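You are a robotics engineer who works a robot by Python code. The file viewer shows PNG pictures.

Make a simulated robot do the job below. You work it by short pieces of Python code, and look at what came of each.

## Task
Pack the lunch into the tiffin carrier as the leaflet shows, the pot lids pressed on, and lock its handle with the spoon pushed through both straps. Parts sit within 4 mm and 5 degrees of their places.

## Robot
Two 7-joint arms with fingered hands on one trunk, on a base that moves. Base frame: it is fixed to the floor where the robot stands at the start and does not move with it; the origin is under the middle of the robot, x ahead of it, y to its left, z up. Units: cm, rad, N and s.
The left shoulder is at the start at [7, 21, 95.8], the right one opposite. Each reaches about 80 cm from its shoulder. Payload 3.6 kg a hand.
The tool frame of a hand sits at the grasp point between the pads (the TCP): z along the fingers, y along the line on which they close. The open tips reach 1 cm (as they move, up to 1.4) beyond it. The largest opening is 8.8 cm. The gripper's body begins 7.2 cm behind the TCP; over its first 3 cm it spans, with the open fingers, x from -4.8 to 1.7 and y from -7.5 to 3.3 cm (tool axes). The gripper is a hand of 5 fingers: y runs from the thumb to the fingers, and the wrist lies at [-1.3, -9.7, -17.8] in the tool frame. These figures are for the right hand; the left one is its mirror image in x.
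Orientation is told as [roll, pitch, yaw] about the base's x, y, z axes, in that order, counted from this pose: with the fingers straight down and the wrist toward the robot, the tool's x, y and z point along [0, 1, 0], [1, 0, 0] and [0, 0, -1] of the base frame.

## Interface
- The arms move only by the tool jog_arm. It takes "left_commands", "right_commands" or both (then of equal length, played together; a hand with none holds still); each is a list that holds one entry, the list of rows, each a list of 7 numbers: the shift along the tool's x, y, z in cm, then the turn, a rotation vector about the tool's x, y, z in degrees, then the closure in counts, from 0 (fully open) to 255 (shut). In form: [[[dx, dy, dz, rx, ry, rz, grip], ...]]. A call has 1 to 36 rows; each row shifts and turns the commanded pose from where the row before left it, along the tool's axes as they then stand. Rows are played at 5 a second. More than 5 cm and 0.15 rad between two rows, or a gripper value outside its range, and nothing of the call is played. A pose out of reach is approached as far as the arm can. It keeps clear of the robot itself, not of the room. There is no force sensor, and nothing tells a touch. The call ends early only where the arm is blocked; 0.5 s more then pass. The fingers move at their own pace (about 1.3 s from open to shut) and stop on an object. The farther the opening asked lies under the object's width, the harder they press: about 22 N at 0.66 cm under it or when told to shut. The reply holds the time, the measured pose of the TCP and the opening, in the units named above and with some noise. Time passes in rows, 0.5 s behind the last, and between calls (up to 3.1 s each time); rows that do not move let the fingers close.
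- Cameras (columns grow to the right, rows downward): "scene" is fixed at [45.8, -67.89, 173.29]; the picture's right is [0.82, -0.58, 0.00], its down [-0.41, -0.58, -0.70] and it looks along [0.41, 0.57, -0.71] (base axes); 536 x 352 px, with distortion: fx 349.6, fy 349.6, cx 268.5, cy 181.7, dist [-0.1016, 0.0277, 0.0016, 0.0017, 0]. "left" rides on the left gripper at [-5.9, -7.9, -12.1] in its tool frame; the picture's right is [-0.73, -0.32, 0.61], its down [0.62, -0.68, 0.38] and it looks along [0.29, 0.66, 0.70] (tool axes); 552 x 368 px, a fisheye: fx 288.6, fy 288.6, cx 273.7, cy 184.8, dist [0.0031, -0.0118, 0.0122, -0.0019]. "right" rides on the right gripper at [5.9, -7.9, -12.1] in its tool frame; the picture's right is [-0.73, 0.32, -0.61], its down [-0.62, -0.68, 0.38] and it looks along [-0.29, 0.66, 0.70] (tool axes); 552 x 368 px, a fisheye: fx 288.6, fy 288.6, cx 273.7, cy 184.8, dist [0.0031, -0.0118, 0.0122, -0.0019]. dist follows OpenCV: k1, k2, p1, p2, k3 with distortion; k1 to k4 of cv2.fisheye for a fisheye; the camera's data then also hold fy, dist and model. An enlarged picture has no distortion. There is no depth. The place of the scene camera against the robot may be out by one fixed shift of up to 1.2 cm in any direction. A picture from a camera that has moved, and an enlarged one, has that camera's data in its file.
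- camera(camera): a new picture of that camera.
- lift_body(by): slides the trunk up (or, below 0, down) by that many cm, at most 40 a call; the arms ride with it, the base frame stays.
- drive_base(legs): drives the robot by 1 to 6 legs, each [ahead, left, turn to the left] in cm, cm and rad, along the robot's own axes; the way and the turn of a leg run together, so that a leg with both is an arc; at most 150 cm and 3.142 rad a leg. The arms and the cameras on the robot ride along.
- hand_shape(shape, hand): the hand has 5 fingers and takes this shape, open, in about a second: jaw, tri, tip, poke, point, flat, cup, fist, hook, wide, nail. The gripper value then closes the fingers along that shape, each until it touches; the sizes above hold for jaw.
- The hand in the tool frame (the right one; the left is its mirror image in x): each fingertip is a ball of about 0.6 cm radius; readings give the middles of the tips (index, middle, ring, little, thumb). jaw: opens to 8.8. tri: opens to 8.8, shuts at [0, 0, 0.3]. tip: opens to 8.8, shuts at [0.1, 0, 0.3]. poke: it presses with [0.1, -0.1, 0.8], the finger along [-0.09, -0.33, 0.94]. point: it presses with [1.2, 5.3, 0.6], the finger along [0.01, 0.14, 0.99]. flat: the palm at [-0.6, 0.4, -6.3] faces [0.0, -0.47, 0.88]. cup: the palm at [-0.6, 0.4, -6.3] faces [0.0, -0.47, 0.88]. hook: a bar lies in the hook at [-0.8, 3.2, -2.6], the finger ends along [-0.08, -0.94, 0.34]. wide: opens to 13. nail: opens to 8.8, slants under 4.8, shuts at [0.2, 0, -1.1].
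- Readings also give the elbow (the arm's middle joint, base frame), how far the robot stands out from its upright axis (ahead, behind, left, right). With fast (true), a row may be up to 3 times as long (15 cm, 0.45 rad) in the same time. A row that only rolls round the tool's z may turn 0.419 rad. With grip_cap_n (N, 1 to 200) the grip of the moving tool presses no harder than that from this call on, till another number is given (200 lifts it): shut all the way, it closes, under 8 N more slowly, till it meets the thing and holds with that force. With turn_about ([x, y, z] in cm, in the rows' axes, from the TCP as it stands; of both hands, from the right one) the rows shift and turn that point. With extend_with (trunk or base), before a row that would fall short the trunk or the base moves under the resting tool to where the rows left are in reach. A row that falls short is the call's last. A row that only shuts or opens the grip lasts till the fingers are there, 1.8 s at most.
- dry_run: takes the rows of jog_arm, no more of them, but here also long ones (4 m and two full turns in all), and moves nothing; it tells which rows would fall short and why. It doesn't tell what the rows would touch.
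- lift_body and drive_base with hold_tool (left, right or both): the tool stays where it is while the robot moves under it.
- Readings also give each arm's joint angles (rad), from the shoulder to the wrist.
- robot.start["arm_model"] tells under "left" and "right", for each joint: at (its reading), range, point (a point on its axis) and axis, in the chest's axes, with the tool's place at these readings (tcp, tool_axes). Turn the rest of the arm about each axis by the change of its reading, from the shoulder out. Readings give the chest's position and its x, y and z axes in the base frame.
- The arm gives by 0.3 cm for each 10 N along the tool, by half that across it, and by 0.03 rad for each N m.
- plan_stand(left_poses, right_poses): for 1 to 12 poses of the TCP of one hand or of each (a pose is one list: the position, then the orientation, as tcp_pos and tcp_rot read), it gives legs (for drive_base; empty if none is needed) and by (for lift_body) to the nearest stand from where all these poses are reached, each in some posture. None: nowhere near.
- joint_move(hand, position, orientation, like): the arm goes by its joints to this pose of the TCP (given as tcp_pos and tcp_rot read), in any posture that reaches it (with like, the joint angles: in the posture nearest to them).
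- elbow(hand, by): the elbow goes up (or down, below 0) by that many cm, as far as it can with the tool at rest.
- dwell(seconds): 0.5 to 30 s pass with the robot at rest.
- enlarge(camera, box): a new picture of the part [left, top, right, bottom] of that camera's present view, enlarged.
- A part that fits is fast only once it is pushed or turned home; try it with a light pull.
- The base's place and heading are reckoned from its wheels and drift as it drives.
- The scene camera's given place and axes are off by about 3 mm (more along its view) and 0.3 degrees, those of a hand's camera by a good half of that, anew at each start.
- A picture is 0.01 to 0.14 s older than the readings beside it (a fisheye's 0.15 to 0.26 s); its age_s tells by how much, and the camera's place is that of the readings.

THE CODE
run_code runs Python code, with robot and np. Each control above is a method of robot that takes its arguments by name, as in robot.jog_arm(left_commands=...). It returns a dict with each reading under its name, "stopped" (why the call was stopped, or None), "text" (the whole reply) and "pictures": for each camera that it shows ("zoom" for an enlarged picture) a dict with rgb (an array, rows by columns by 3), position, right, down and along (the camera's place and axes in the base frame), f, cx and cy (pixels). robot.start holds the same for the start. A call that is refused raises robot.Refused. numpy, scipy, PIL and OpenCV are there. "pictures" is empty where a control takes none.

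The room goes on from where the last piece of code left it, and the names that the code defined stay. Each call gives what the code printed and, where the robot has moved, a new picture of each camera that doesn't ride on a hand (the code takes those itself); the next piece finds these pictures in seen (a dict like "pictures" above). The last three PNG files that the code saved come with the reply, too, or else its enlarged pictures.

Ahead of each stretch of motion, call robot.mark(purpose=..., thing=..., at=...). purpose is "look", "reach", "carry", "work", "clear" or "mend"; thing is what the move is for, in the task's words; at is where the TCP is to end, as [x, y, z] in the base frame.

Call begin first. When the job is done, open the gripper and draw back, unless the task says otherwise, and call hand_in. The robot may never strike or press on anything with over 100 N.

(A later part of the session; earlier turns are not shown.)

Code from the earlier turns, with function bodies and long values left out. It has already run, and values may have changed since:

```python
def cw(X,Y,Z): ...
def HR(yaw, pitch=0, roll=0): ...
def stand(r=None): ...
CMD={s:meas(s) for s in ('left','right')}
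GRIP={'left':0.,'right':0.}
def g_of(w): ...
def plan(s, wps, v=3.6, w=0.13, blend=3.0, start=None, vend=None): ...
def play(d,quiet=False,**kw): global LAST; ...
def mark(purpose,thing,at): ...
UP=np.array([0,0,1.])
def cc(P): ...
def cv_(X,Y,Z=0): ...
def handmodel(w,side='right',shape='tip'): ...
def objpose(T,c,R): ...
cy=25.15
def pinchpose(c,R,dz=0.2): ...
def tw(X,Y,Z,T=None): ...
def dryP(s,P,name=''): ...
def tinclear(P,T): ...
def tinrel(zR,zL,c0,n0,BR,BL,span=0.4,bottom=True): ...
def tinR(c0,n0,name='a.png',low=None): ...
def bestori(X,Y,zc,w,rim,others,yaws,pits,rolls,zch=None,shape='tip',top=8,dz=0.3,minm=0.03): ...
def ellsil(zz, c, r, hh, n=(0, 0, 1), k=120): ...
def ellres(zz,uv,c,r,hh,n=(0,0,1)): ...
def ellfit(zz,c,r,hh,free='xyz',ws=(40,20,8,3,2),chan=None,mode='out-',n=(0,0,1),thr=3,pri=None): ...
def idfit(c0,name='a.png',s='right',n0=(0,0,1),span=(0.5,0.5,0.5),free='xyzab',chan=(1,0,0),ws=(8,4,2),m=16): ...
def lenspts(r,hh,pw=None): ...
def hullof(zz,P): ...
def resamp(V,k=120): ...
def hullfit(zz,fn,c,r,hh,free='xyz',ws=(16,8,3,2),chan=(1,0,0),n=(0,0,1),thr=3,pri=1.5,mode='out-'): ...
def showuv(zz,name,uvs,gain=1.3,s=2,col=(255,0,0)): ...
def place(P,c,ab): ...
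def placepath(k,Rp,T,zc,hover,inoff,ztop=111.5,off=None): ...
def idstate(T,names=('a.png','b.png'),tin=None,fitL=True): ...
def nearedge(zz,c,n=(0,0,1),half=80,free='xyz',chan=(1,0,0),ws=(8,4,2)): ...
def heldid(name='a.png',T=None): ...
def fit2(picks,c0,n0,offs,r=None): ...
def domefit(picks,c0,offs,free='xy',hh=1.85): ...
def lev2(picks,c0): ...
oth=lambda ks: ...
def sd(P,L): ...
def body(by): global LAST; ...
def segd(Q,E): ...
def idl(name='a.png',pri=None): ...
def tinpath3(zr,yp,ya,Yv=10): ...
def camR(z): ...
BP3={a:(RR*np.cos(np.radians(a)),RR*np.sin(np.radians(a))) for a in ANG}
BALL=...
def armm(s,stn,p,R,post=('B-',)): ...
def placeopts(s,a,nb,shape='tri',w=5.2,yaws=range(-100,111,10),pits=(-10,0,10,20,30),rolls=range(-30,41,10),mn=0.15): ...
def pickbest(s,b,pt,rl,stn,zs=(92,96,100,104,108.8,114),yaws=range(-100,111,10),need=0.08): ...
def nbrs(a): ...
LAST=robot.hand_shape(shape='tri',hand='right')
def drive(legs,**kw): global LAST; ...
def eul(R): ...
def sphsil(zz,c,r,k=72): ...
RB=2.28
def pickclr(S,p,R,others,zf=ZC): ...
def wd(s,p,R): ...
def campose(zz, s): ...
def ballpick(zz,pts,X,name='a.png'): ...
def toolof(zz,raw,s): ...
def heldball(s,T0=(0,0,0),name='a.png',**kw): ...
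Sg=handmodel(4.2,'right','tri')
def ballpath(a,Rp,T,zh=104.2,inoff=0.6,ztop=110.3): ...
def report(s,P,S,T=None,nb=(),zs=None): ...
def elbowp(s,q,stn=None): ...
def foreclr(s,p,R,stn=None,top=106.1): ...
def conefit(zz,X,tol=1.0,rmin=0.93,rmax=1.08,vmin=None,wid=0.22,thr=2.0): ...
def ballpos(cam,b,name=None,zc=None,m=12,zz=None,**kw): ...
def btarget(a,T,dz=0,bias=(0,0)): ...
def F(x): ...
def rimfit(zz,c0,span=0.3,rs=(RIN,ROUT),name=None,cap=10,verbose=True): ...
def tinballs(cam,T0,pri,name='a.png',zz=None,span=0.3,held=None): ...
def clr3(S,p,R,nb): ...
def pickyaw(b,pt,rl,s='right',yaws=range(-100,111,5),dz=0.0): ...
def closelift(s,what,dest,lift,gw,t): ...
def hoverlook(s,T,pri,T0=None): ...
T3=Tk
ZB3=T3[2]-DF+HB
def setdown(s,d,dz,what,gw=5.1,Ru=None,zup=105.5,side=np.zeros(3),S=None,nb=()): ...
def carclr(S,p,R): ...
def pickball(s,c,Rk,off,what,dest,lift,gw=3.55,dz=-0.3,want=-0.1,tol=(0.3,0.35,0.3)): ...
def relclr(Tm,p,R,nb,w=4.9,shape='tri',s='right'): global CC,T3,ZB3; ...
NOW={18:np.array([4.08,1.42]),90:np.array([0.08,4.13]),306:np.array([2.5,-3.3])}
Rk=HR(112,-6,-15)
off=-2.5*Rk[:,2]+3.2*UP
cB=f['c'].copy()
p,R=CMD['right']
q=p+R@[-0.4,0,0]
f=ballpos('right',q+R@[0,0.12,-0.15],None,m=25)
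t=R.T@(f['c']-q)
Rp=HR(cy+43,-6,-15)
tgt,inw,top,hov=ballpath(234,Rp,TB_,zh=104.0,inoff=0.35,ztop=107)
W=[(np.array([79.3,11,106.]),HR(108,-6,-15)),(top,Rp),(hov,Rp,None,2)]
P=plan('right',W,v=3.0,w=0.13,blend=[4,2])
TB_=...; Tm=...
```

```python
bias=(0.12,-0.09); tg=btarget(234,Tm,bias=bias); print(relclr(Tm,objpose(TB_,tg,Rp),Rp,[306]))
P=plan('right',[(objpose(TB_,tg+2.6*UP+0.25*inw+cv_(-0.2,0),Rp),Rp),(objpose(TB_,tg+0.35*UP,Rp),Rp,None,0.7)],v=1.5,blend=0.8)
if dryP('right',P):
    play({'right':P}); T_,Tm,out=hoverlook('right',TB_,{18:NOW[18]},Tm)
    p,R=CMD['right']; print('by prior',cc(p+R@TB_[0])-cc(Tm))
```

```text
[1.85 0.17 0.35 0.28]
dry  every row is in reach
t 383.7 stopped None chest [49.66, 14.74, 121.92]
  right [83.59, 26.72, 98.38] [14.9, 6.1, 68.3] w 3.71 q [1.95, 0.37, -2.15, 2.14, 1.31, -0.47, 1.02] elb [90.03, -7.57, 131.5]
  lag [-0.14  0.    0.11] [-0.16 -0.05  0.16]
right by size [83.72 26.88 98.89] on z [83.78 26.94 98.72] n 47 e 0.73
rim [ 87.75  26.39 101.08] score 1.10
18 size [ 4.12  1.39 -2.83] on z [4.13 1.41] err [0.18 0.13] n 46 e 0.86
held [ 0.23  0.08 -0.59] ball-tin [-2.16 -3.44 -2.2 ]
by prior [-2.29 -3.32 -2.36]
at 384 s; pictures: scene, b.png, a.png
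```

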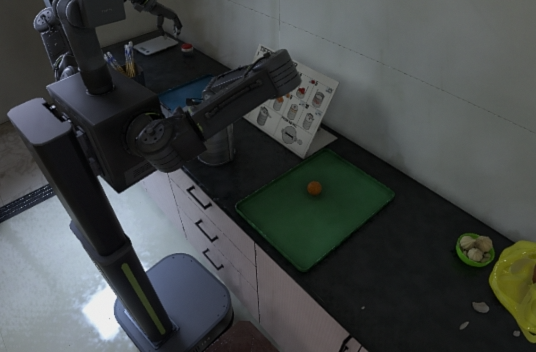

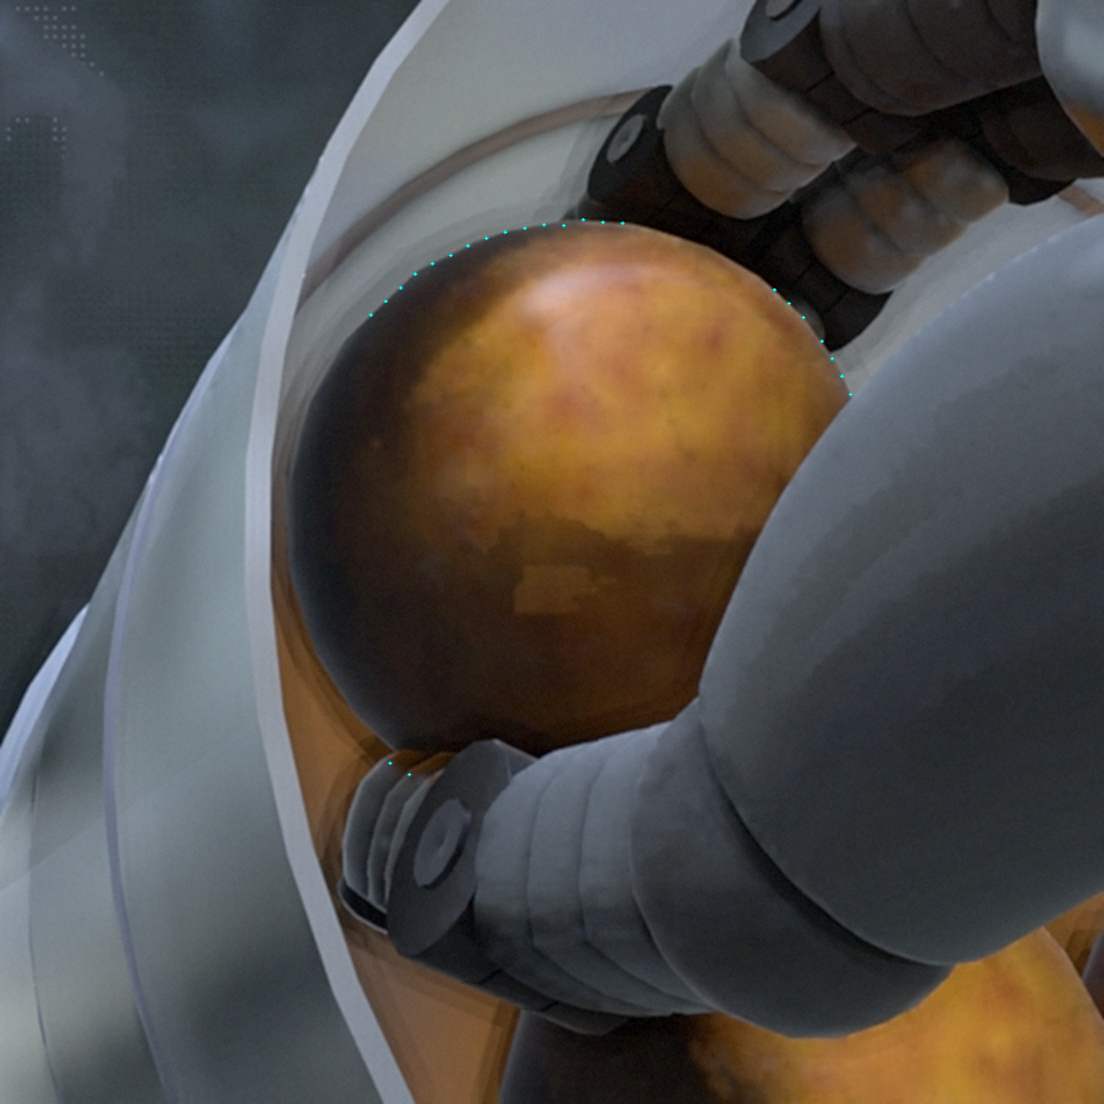

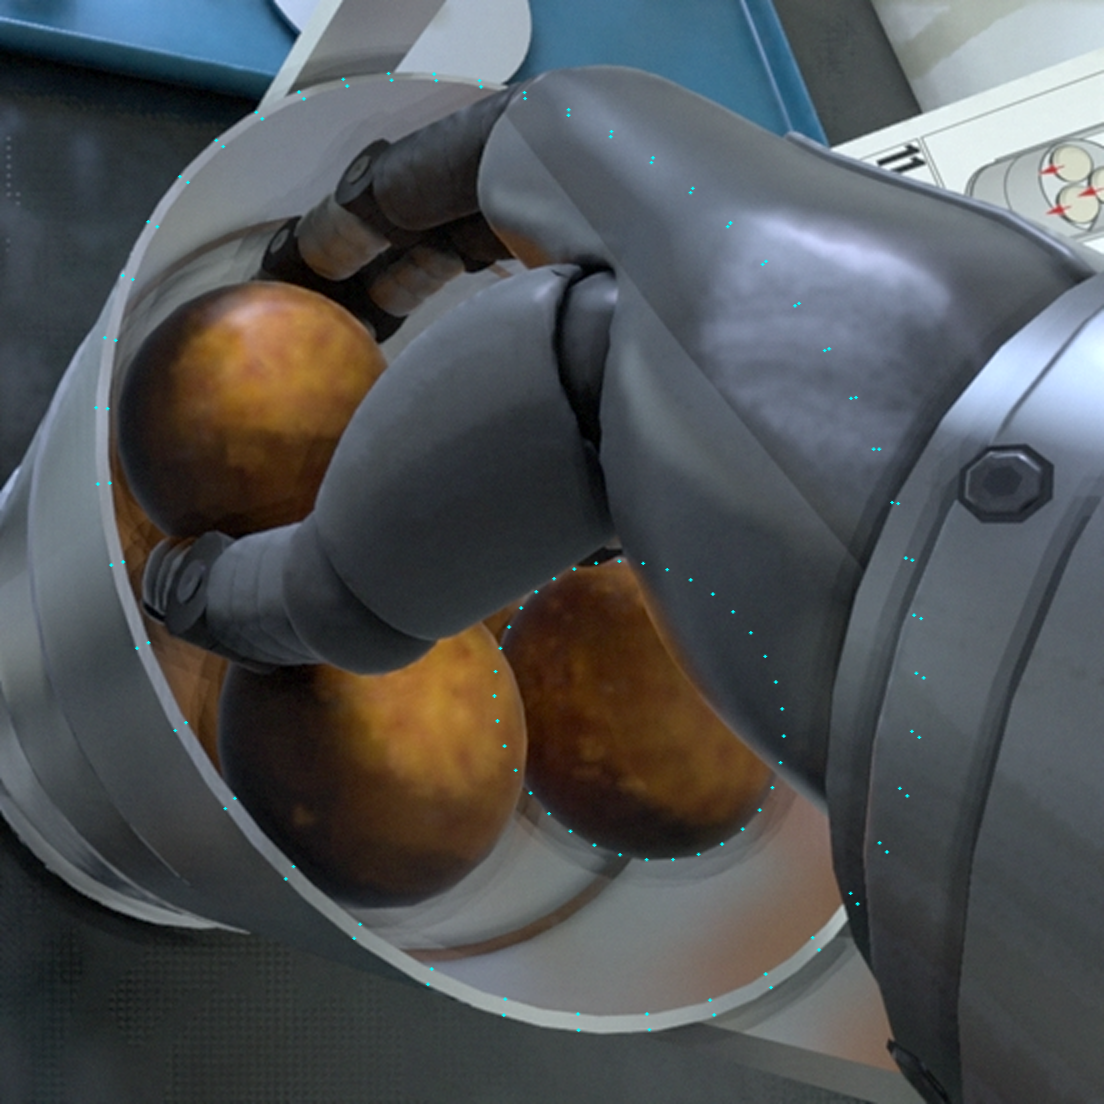

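```python
def setdown(s,d,dz,what,gw=5.1,Ru=None,zup=105.5,side=np.zeros(3),dopen=np.zeros(3)):
    p,R=CMD[s]; g=GRIP[s]; n=max(2,int(np.ceil(dz/0.28))+1)
    play({s:[(p+d*min(1,(k+1)/(n-1)*1.3)-dz*min(1,(k+1)/(n-0.4))*UP,R,g) for k in range(n)]},quiet=True)
    p,R=CMD[s]; mark('clear',what,np.r_[p[:2],zup])
    play({s:[(p,R,g_of(gw))]},quiet=True); print('open',LAST[s+'_grip_width'])
    P=[(p+dopen+0.05*UP,R,g_of(gw))]+plan(s,[(p+dopen+1.8*UP+0.3*side,R,g_of(gw),1.0),(np.r_[p[:2],zup]+dopen+side,R if Ru is None else Ru)],v=2.2,blend=0.8,start=(p+dopen+0.05*UP,R))
    if dryP(s,P): play({s:P})
p,R=CMD['right']; e=btarget(234,Tm,bias=(0.1,-0.05))-(p+R@TB_[0]); print(e)
dy=R[:,1].copy(); dy[2]=0
setdown('right',np.r_[e[:2],0],-e[2],'fourth ball',gw=5.0,side=0.4*inw,zup=106.5,dopen=0.18*dy)
Tm,out=tinballs('right',T3,{18:NOW[18],306:NOW[306],234:BP3[234]},span=0.4)
```

```text
[-0.1   0.01 -0.49]
open 5.02
dry  every row is in reach
t 388.2 stopped None chest [49.64, 14.74, 121.88]
  right [83.88, 27.04, 106.73] [14.9, 6.1, 68.3] w 5.03 q [2.1, 0.43, -2.02, 2.14, 1.72, -0.57, 0.76] elb [87.76, -9.75, 135.56]
  lag [-0.21  0.22  0.23] [-0.16 -0.05  0.16]
rim [ 87.84  26.26 101.45] score 1.42
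18 size [ 4.15  1.45 -2.94] on z [4.13 1.41] err [0.19 0.12] n 84 e 0.63
306 size [ 2.34 -3.75 -1.57] on z [ 2.44 -3.39] err [ 0.   -0.03] n 41 e 0.82
234 size [-2.29 -3.51 -2.87] on z [-2.29 -3.52] err [ 0.15 -0.16] n 71 e 0.54
at 388 s; pictures: scene, a.png
```

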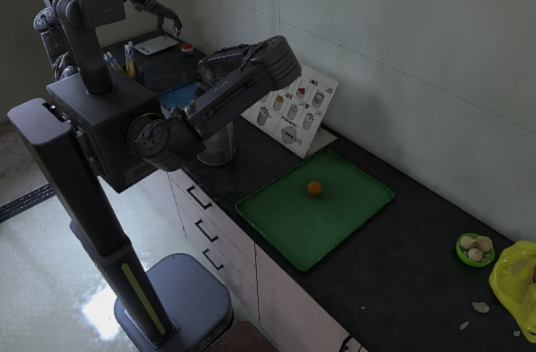

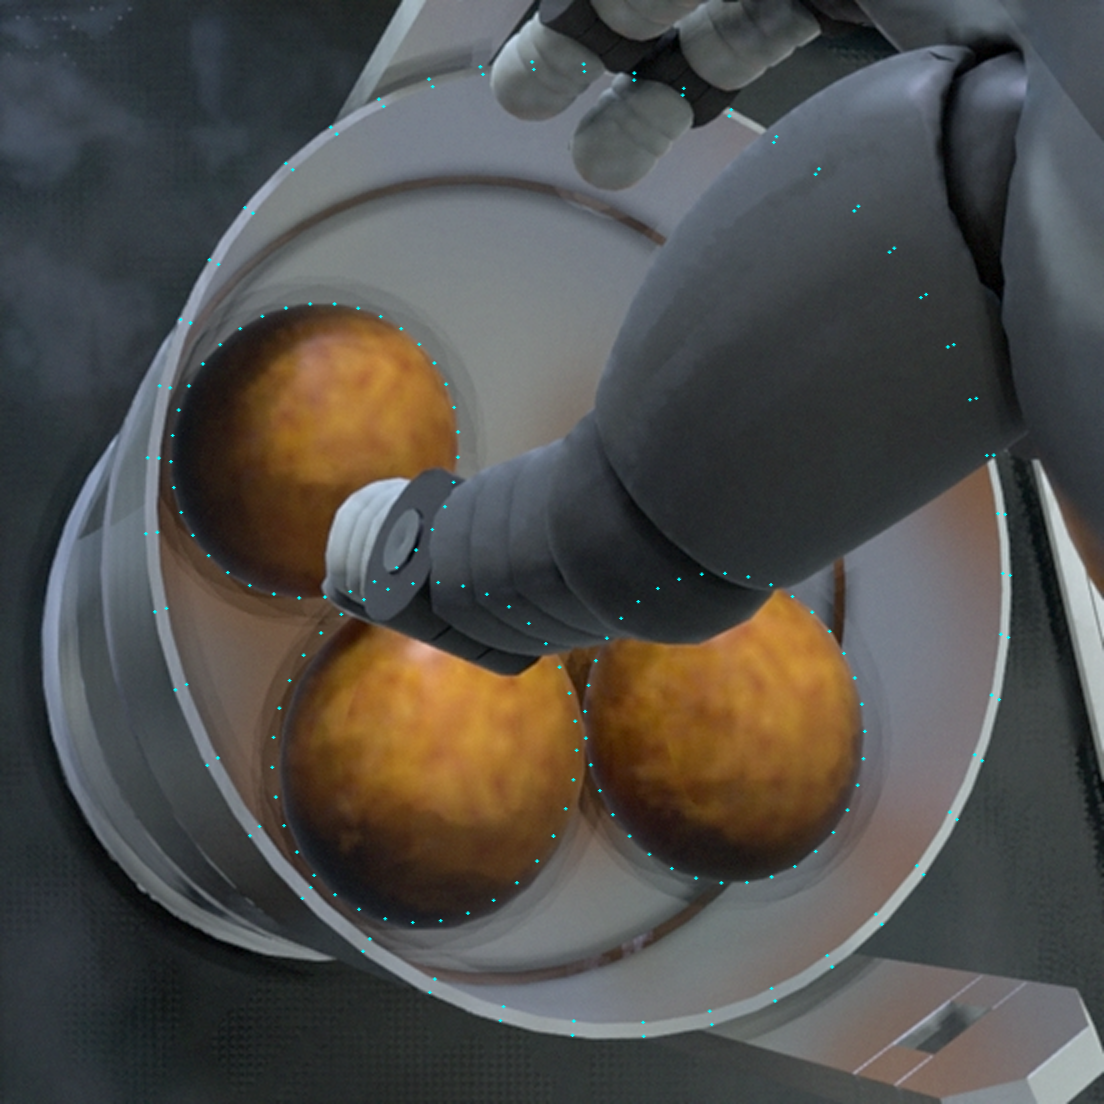

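```python
NOW={18:np.array([4.1,1.41]),90:np.array([0.08,4.13]),306:np.array([2.5,-3.32]),234:np.array([-2.29,-3.52])}; st=stand()
for shape in ('tip','tri'):
    S=handmodel(4.6,'right',shape); L=[]
    for ox in ((0,) if shape=='tip' else (0,-0.25)):
      for yw in range(-32,1,3):
        for pt in (-4,0,4,8,12,16):
            for rl in range(-16,13,4):
                R=HR(cy+yw,pt,rl); p=tw(-3.99,1.25,ZB3,T3)-R@[ox,0,0.0]; c=clr3(S,p,R,[90,234]); L.append((min(c[0]-0.4,*c[1:]),ox,yw,pt,rl,np.round(c,2),p,R))
    L.sort(key=lambda x:-x[0])
    for l in L[:6]: print(shape,l[1:6],'%.2f'%armm('right',st,l[6],l[7]))
```

```text
tip (0, -17, 0, 0, array([1.14, 0.24, 0.21, 1.25])) 0.24
tip (0, -20, 4, -8, array([1.57, 0.19, 0.18, 1.05])) 0.22
tip (0, -20, 0, 0, array([0.93, 0.15, 0.21, 1.25])) 0.22
tip (0, -17, 4, -4, array([1.52, 0.19, 0.13, 1.05])) 0.22
tip (0, -20, 0, -4, array([1.28, 0.31, 0.13, 1.25])) 0.26
tip (0, -17, 0, 4, array([0.72, 0.1 , 0.29, 1.25])) 0.20
tri (-0.25, -14, 8, -4, array([ 1.36, -0.05, -0.02,  0.87])) 0.17
tri (-0.25, -11, 8, -4, array([ 1.46, -0.02, -0.05,  0.87])) 0.20
tri (-0.25, -14, 8, -8, array([ 1.68,  0.13, -0.06,  0.88])) 0.21
tri (-0.25, -14, 4, -4, array([ 1.49, -0.06, -0.08,  1.07])) 0.25
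tri (-0.25, -14, 12, -8, array([ 1.68, -0.08, -0.04,  0.69])) 0.13
tri (-0.25, -14, 8, -12, array([ 1.68,  0.24, -0.12,  0.9 ])) 0.23
at 388 s; pictures: none, as the robot has not moved
```

```python
Rk=HR(12,8,-6); pk=pinchpose(BALL[1],Rk,-0.1); off=-2.5*Rk[:,2]+3.0*UP
W=[(cw(1,-3,109.5),HR(60,-3,-12)),(np.array([97,7,109.]),HR(38,2,-9),g_of(5.8)),(pk+off+[-1,3,6],HR(16,8,-6)),(pk+off,Rk)]
P=plan('right',W,blend=[3,8,4]); report('right',P,handmodel(5.8,'right','tri'),nb=[18,90,306,234])
if dryP('right',P+plan('right',[(pk,Rk)],start=P[-1][:2],v=2)):
    mark('reach','fifth ball',pk)
    play({'right':P})
    f=ballpos('right',BALL[1],'a.png',m=25,wid=0.35); print('in tool',Rk.T@(f['c']-CMD['right'][0]),'want',Rk.T@(BALL[1]-CMD['right'][0]))
```

```text
[ -1.2  -2.9 107.2] strap 2.9 wall 5.3 nb 5.7 ball 4.2 d 33 [0.35]
[  0.4  -2.9 108.7] strap 5.1 wall 6.6 nb 7.3 ball 5.3 d 32 [0.3]
[  3.5  -2.6 109.4] strap 4.4 wall 7.2 nb 7.5 ball 2.9 d 31 [0.25]
[  6.9  -2.  109.4] strap 2.7 wall 6.7 nb 7.5 ball 1.1 d 30 [0.23]
[ 10.3  -1.5 109.3] strap 2.7 wall 7.0 nb 8.4 ball 1.9 d 30 [0.22]
[ 13.7  -0.9 109.2] strap 4.7 wall 8.4 nb 9.0 ball 4.5 d 30 [0.22]
[ 17.1  -0.5 108.9] strap 7.9 wall 10.7 nb 9.0 ball 7.5 d 30 [0.23]
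[ 20.4  -0.2 108.2] strap 11.1 wall 13.3 nb 9.0 ball 10.6 d 30 [0.24]
[ 23.7  -0.1 107.2] strap 14.4 wall 16.0 nb 9.0 ball 13.8 d 31 [0.25]
[ 26.8  -0.2 105.7] strap 17.6 wall 18.8 nb 9.0 ball 16.8 d 31 [0.26]
[ 29.7  -0.5 104. ] strap 20.8 wall 21.6 nb 9.0 ball 19.8 d 31 [0.27]
[ 32.6  -0.8 102.2] strap 21.9 wall 24.2 nb 9.0 ball 22.7 d 32 [0.29]
[ 35.5  -1.1 100.4] strap 23.1 wall 25.1 nb 9.0 ball 25.6 d 33 [0.32]
[38.  -1.4 98.1] strap 24.2 wall 25.8 nb 9.0 ball 28.1 d 34 [0.37]
[39.7 -1.6 95.5] strap 25.1 wall 26.2 nb 9.0 ball 29.8 d 35 [0.43]
[40.7 -1.7 93.6] strap 25.7 wall 26.6 nb 9.0 ball 30.8 d 36 [0.47]
[41.1 -1.8 92.9] strap 26.0 wall 26.8 nb 9.0 ball 31.2 d 37 [0.48]
dry  every row is in reach
t 392.6 stopped None chest [49.86, 14.61, 122.13]
  right [103.42, -11.79, 93.07] [6.2, -7.8, 11.9] w 5.73 q [1.83, 1.51, -2.28, 2.04, 0.71, -0.51, 1.06] elb [70.89, -33.36, 121.18]
  lag [ 0.07 -0.2   0.21] [ 0.15  0.19 -0.06]
right by size [103.59 -11.26  87.37] on z [103.51 -11.25  87.5 ] n 152 e 0.40
in tool [-0.3  -0.46  5.48] want [-0.31 -0.42  5.35]
at 393 s; pictures: scene, a.png
```

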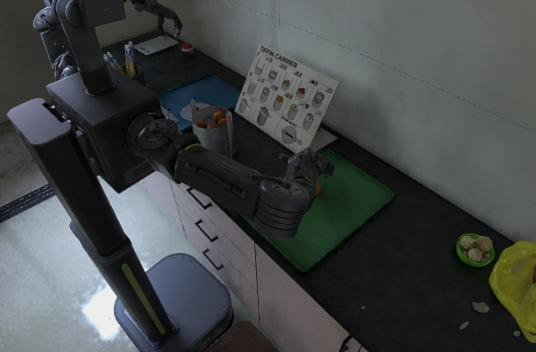

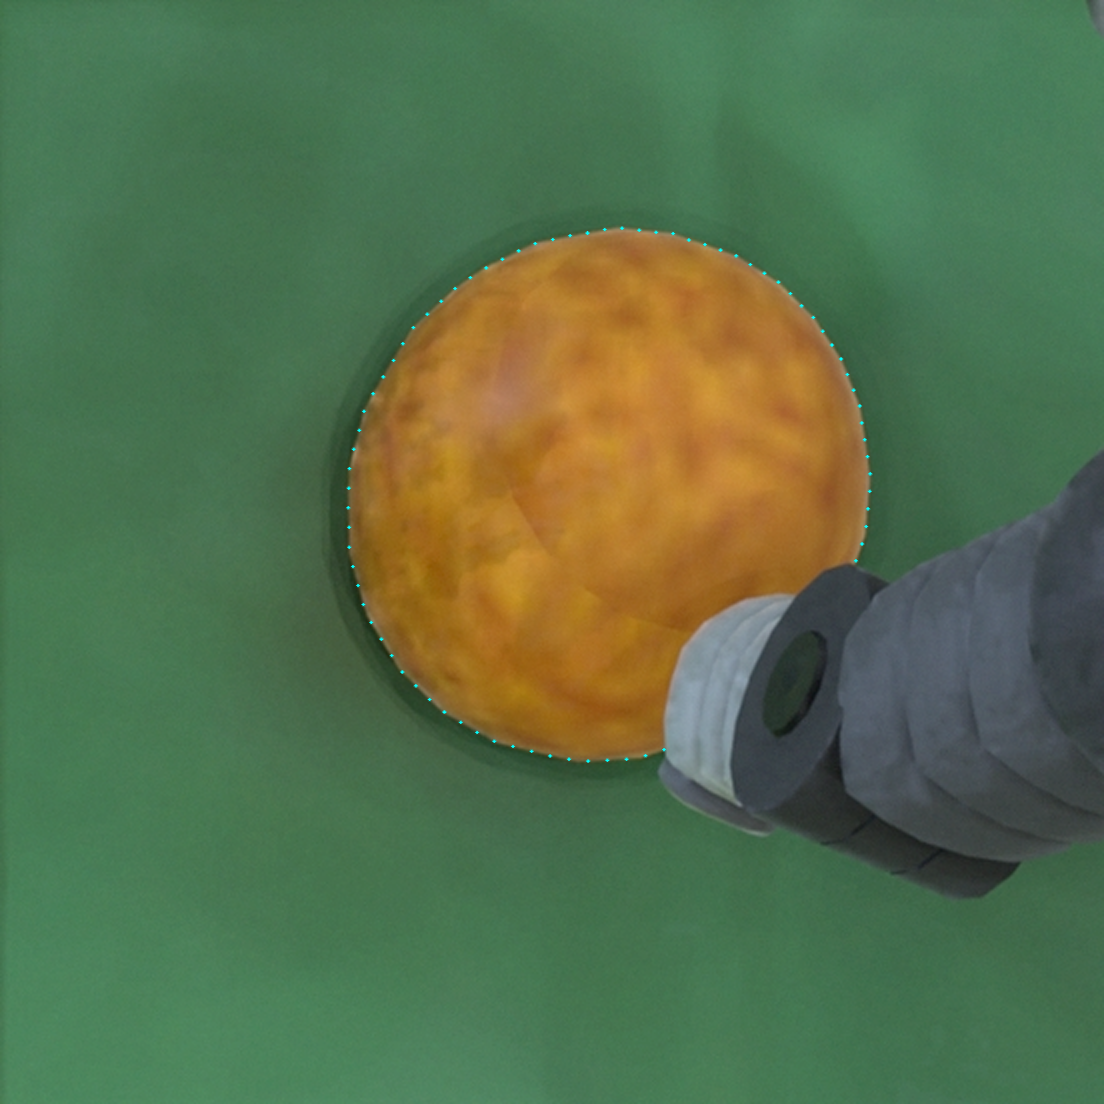

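```python
cB=f['c'].copy(); pk=cB-Rk@[-0.15,0.1,-0.15]
P=plan('right',[(pk+0.3*off,Rk,None,1.4),(pk,Rk,None,0.7)],v=1.8,blend=0.5)
if dryP('right',P):
    mark('reach','fifth ball',pk); play({'right':P})
    f=ballpos('right',cB,'a.png',m=25); t=Rk.T@(f['c']-CMD['right'][0]); print('in tool',t.round(2))
    if -0.32<t[0]<0.0 and abs(t[1]-0.1)<0.35 and -0.25<t[2]<0.15:
        TB_=closelift('right','fifth ball',tw(*BP3[162],ZB3,T3),[-0.3,0.5,3.5],3.45,t)
```

```text
dry  every row is in reach
t 394.3 stopped None chest [49.82, 14.57, 121.68]
  right [103.49, -11.17, 87.24] [6.2, -7.8, 11.9] w 5.73 q [1.6, 1.4, -2.23, 1.95, 0.35, -0.43, 1.43] elb [74.05, -32.29, 120.29]
  lag [ 0.01 -0.05  0.02] [ 0.15  0.19 -0.06]
right by size [103.67 -11.33  87.19] on z [103.5  -11.29  87.37] n 112 e 0.62
in tool [-0.25  0.13  0.03]
closed 3.9
t 397.0 stopped None chest [49.81, 14.57, 121.68]
  right [103.22, -10.61, 90.87] [6.2, -7.9, 12.0] w 3.87 q [1.71, 1.46, -2.23, 2.03, 0.56, -0.5, 1.22] elb [72.35, -33.17, 120.56]
  lag [0.04 0.01 0.15] [0.16 0.13 0.  ]
[[0.72, 2.44, 0.35], [-0.74, 2.51, 0.28], [-2.11, -0.46, -5.2], [-3.13, -0.58, -5.75], [0.03, -2.67, 0.19]]
right by size [103.4  -10.86  91.03] on z [103.72 -10.94  90.69] n 96 e 0.43
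held [-0.25  0.2  -0.31]
at 397 s; pictures: scene, a.png, b.png
```

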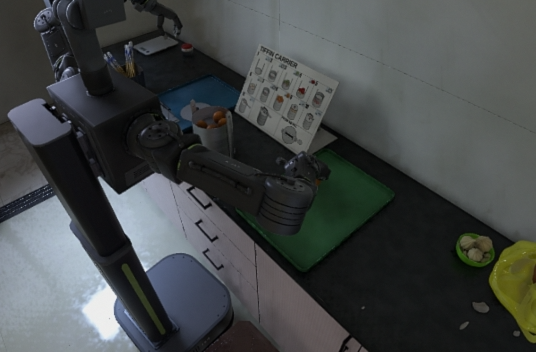

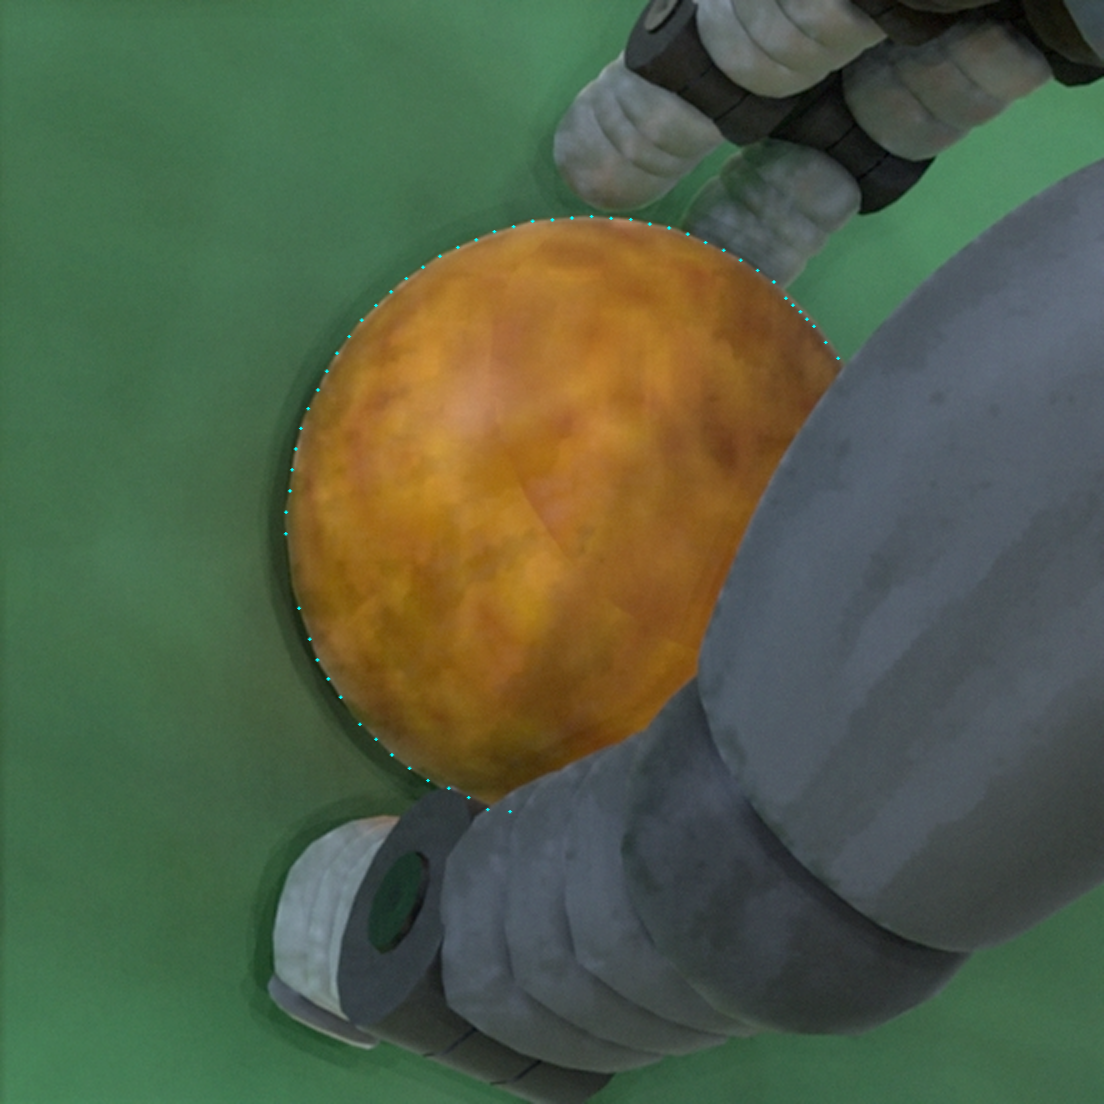

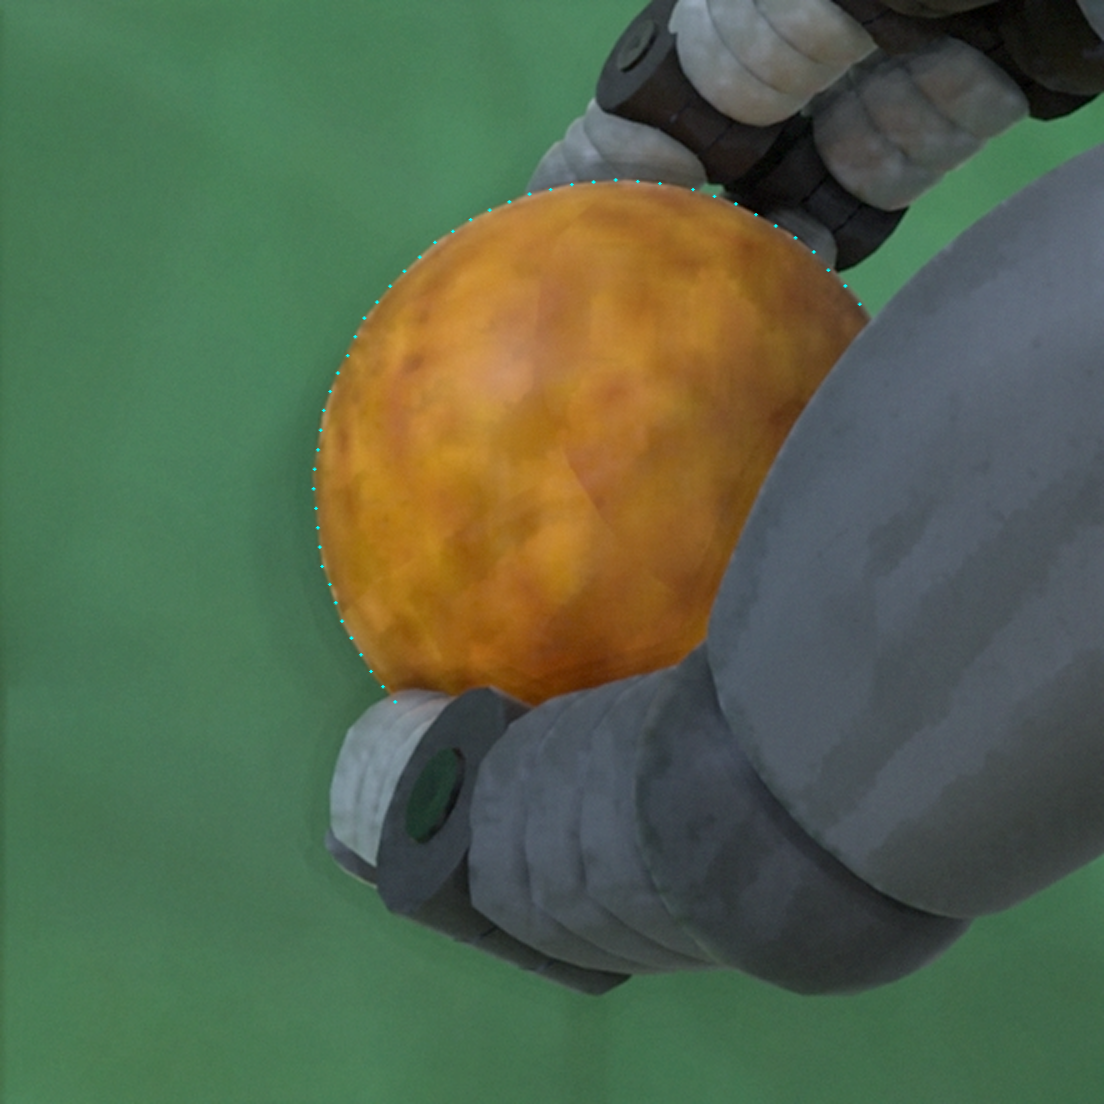

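```python
def lastopt(t,xy=(-3.99,1.25),w=4.45,n=5):
    S=handmodel(w,'right','tri'); L=[]
    for yw in range(-24,-3,2):
        for pt in (2,4,6,8,10,12):
            for rl in range(-12,3,2):
                R=HR(cy+yw,pt,rl); p=tw(*xy,ZB3,T3)-R@t; c=clr3(S,p,R,[90,234]); L.append((min(c[0]-0.4,*c[1:]),yw,pt,rl,np.round(c,2),p,R))
    L.sort(key=lambda x:-x[0])
    for l in L[:n]: print(l[1:5],'%.2f'%armm('right',stand(),l[5],l[6]))
    return L
L=lastopt(TB_[0]-[0,0.12,0]); Rp=L[0][6]
tgt,inw,top,hov=ballpath(162,Rp,TB_,zh=104.0,inoff=0.15,ztop=109.6)
W=[(np.array([101,2,110.]),HR(25,6,-6)),(top,Rp),(hov,Rp,None,2)]
P=plan('right',W,v=3.2,blend=[8,2.5]); print(len(P)); report('right',P[4:],Sg,TB_,[18,90,306,234])
if dryP('right',P+plan('right',[(objpose(TB_,tgt,Rp),Rp)],start=P[-1][:2],v=2)):
    play({'right':P}); TB_,Tm,out=hoverlook('right',TB_,{234:NOW[234],306:NOW[306]})
```

```text
(-12, 8, -4, array([ 1.32, -0.03, -0.05,  0.56])) 0.19
(-14, 8, -6, array([ 1.5 , -0.05, -0.05,  0.57])) 0.19
(-14, 6, -4, array([ 1.32, -0.02, -0.06,  0.66])) 0.21
(-14, 10, -8, array([ 1.64, -0.07, -0.05,  0.49])) 0.16
(-14, 4, -2, array([ 1.14, -0.09, -0.08,  0.75])) 0.22
21
[ 33.3   0.4 101.4] strap 20.8 wall 23.1 nb 9.0 ball 23.6 d 32 [0.3]
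[ 31.6   0.8 104. ] strap 20.7 wall 23.4 nb 9.0 ball 21.9 d 32 [0.28]
[ 29.5   1.2 106.4] strap 20.4 wall 22.2 nb 9.0 ball 19.9 d 31 [0.26]
[ 27.    1.5 108.2] strap 18.6 wall 20.2 nb 9.0 ball 17.5 d 30 [0.24]
[ 24.1   1.7 109.3] strap 16.0 wall 17.9 nb 9.0 ball 14.8 d 30 [0.21]
[ 21.    1.7 109.8] strap 13.0 wall 15.2 nb 9.0 ball 12.0 d 29 [0.17]
[ 17.9   1.7 109.8] strap 10.0 wall 12.5 nb 9.0 ball 9.0 d 28 [0.14]
[ 14.7   1.6 109.7] strap 7.0 wall 10.1 nb 9.0 ball 6.1 d 28 [0.13]
[ 11.6   1.6 109.6] strap 4.3 wall 8.1 nb 9.0 ball 3.5 d 28 [0.13]
[  8.5   1.5 109.6] strap 2.6 wall 6.9 nb 8.5 ball 1.7 d 28 [0.15]
[  5.3   1.4 109.5] strap 3.2 wall 7.0 nb 7.8 ball 1.8 d 29 [0.19]
[  2.2   1.4 109.4] strap 5.2 wall 7.5 nb 7.5 ball 3.7 d 30 [0.24]
[ -0.9   1.3 109.4] strap 5.9 wall 7.8 nb 7.5 ball 5.2 d 32 [0.3]
[ -3.6   1.3 108.5] strap 3.1 wall 6.3 nb 6.8 ball 2.5 d 34 [0.33]
[ -4.1   1.3 106.5] strap 2.0 wall 4.2 nb 5.0 ball 1.2 d 34 [0.28]
[ -4.1   1.3 104.6] strap 1.9 wall 2.6 nb 3.3 ball 1.2 d 34 [0.24]
[ -4.1   1.3 103.7] strap 1.9 wall 1.9 nb 2.5 ball 1.2 d 34 [0.23]
dry  every row is in reach
t 402.5 stopped None chest [49.86, 14.71, 122.21]
  right [86.67, 30.59, 103.98] [4.1, -8.2, 13.6] w 3.86 q [2.12, -0.02, -2.01, 2.17, 1.06, -1.3, 2.32] elb [86.34, 3.7, 137.13]
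  lag [-0.21 -0.02  0.29] [ 0.11 -0.17  0.5 ]
right by size [ 87.13  30.38 104.01] on z [ 87.14  30.38 104.  ] n 71 e 0.51
rim [ 88.02  26.24 101.12] score 0.86
234 size [-2.31 -3.53 -2.8 ] on z [-2.29 -3.52] err [ 0.15 -0.16] n 37 e 0.61
306 size [ 2.81 -3.24 -3.08] on z [ 2.62 -3.3 ] err [0.18 0.05] n 54 e 0.79
held [-0.26  0.23 -0.32] ball-tin [-4.13  0.96  2.89]
at 403 s; pictures: scene, b.png, a.png
```

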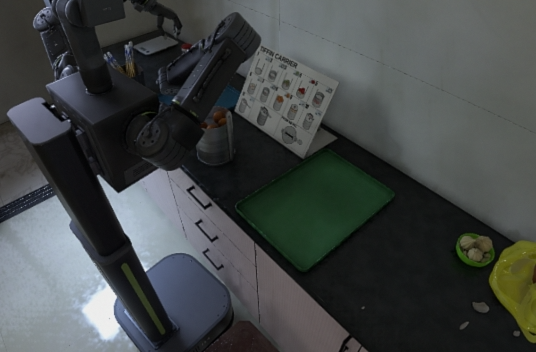

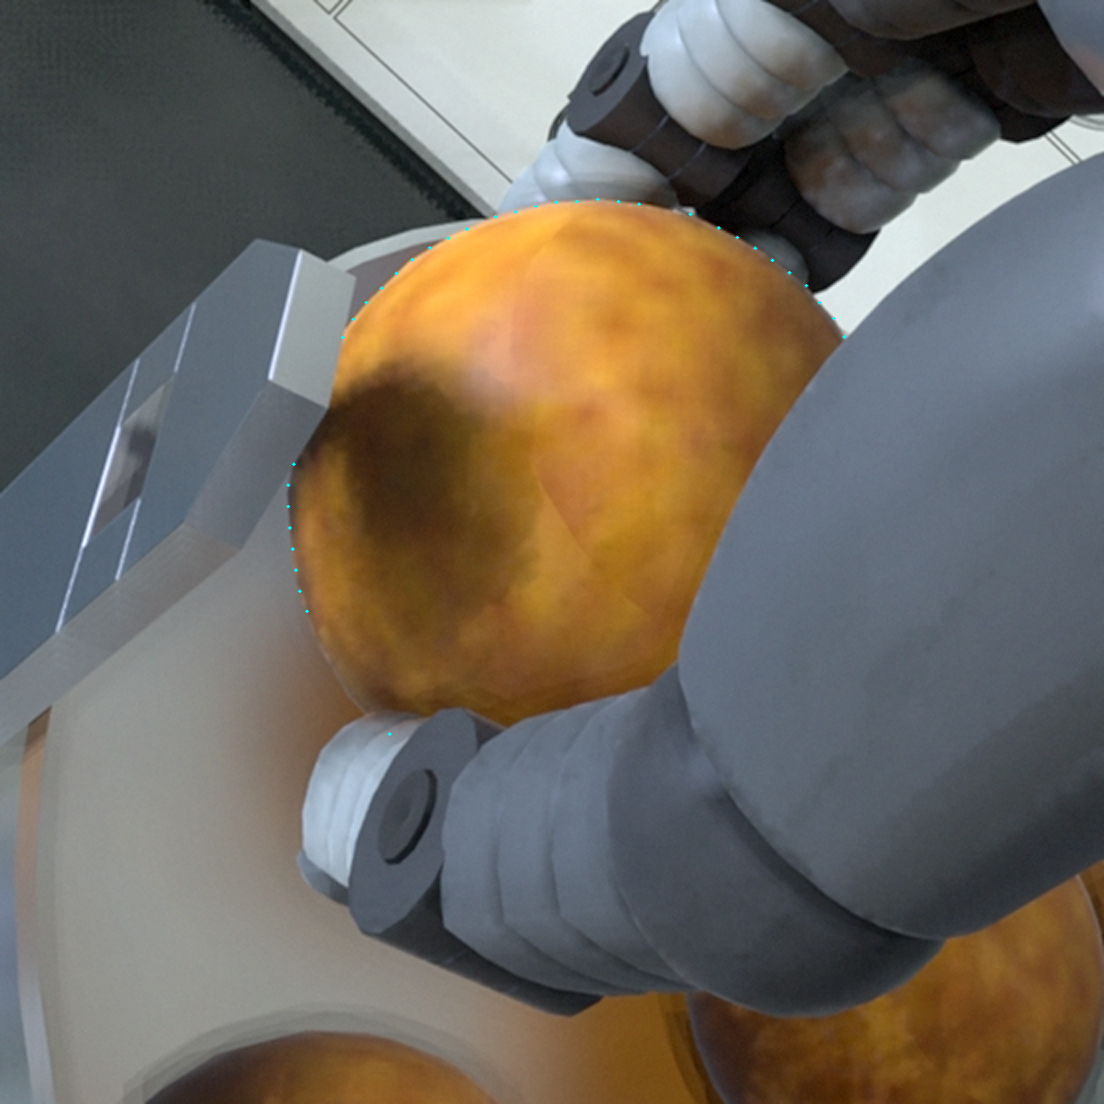

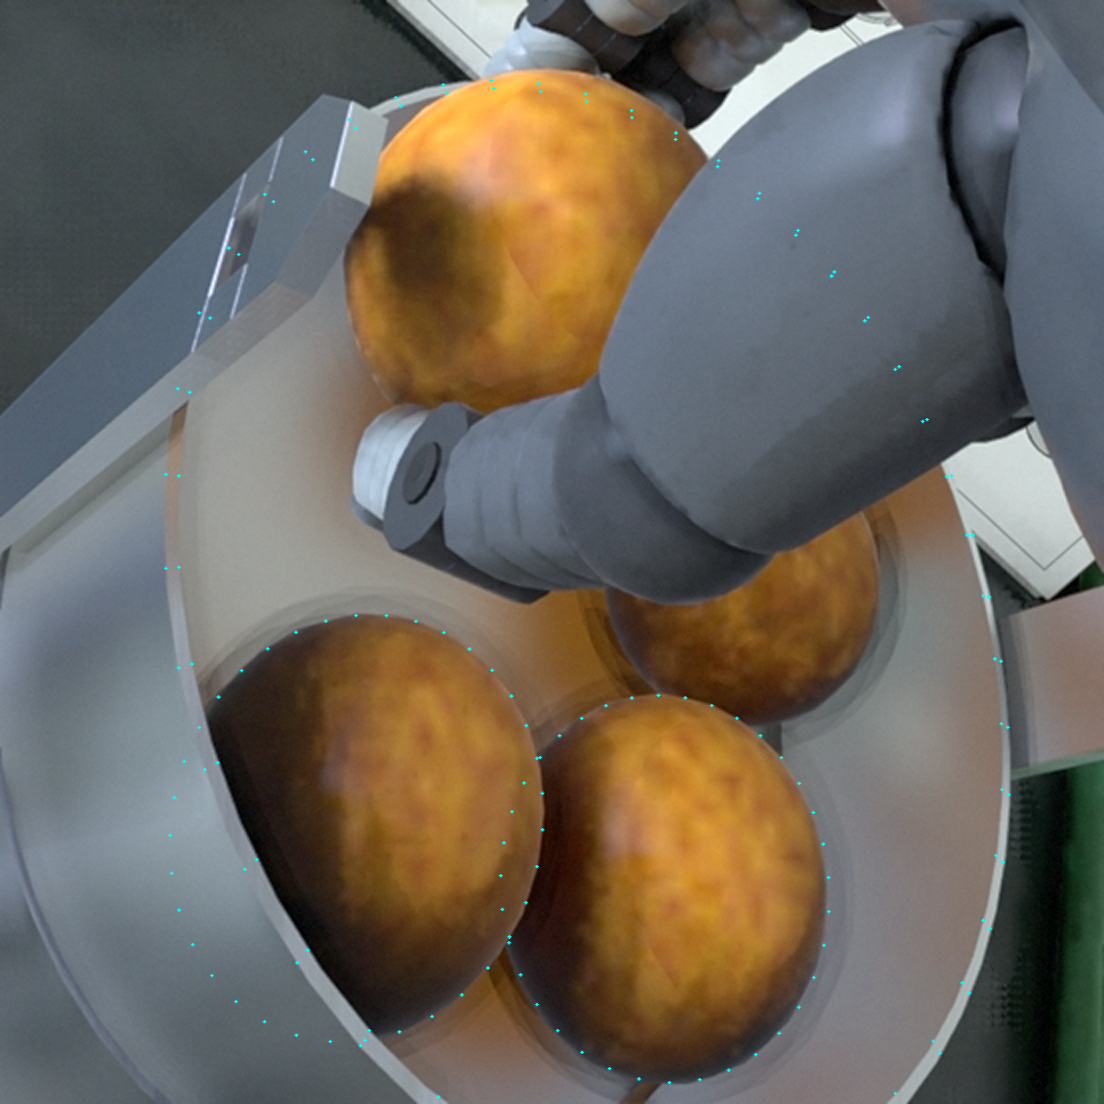

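```python
bias=(-0.02,-0.03); tg=btarget(162,Tm,bias=bias)
P=plan('right',[(objpose(TB_,tg+4*UP+0.1*inw,Rp),Rp),(objpose(TB_,tg+1.9*UP+0.05*inw,Rp),Rp,None,0.8)],v=1.4,blend=0.8)
if dryP('right',P):
    play({'right':P}); T_,Tm,out=hoverlook('right',TB_,{234:NOW[234],306:NOW[306]},Tm)
    p,R=CMD['right']; print('by prior',cc(p+R@TB_[0])-cc(Tm))
```

```text
dry  every row is in reach
t 404.0 stopped None chest [49.66, 14.68, 122.03]
  right [86.99, 30.46, 99.86] [4.1, -8.2, 13.5] w 3.84 q [1.96, -0.02, -2.05, 2.14, 0.92, -1.37, 2.33] elb [88.32, 4.12, 132.34]
  lag [-0.23 -0.09  0.01] [ 0.17 -0.16  0.39]
right by size [ 87.71  30.24 100.  ] on z [ 87.54  30.28 100.17] n 23 e 0.72
rim [ 87.96  26.32 101.18] score 0.67
234 size [-2.27  0.83 -2.61] on z [-2.11  0.98] err [0.33 4.34] n 18 e 0.58
306 size [ 2.84 -3.25 -3.04] on z [ 2.64 -3.32] err [0.2  0.04] n 51 e 0.60
held [-0.4   0.42 -0.13] ball-tin [-3.65  1.44 -1.18]
by prior [-3.82  1.26 -1.01]
at 404 s; pictures: scene, b.png, a.png
```

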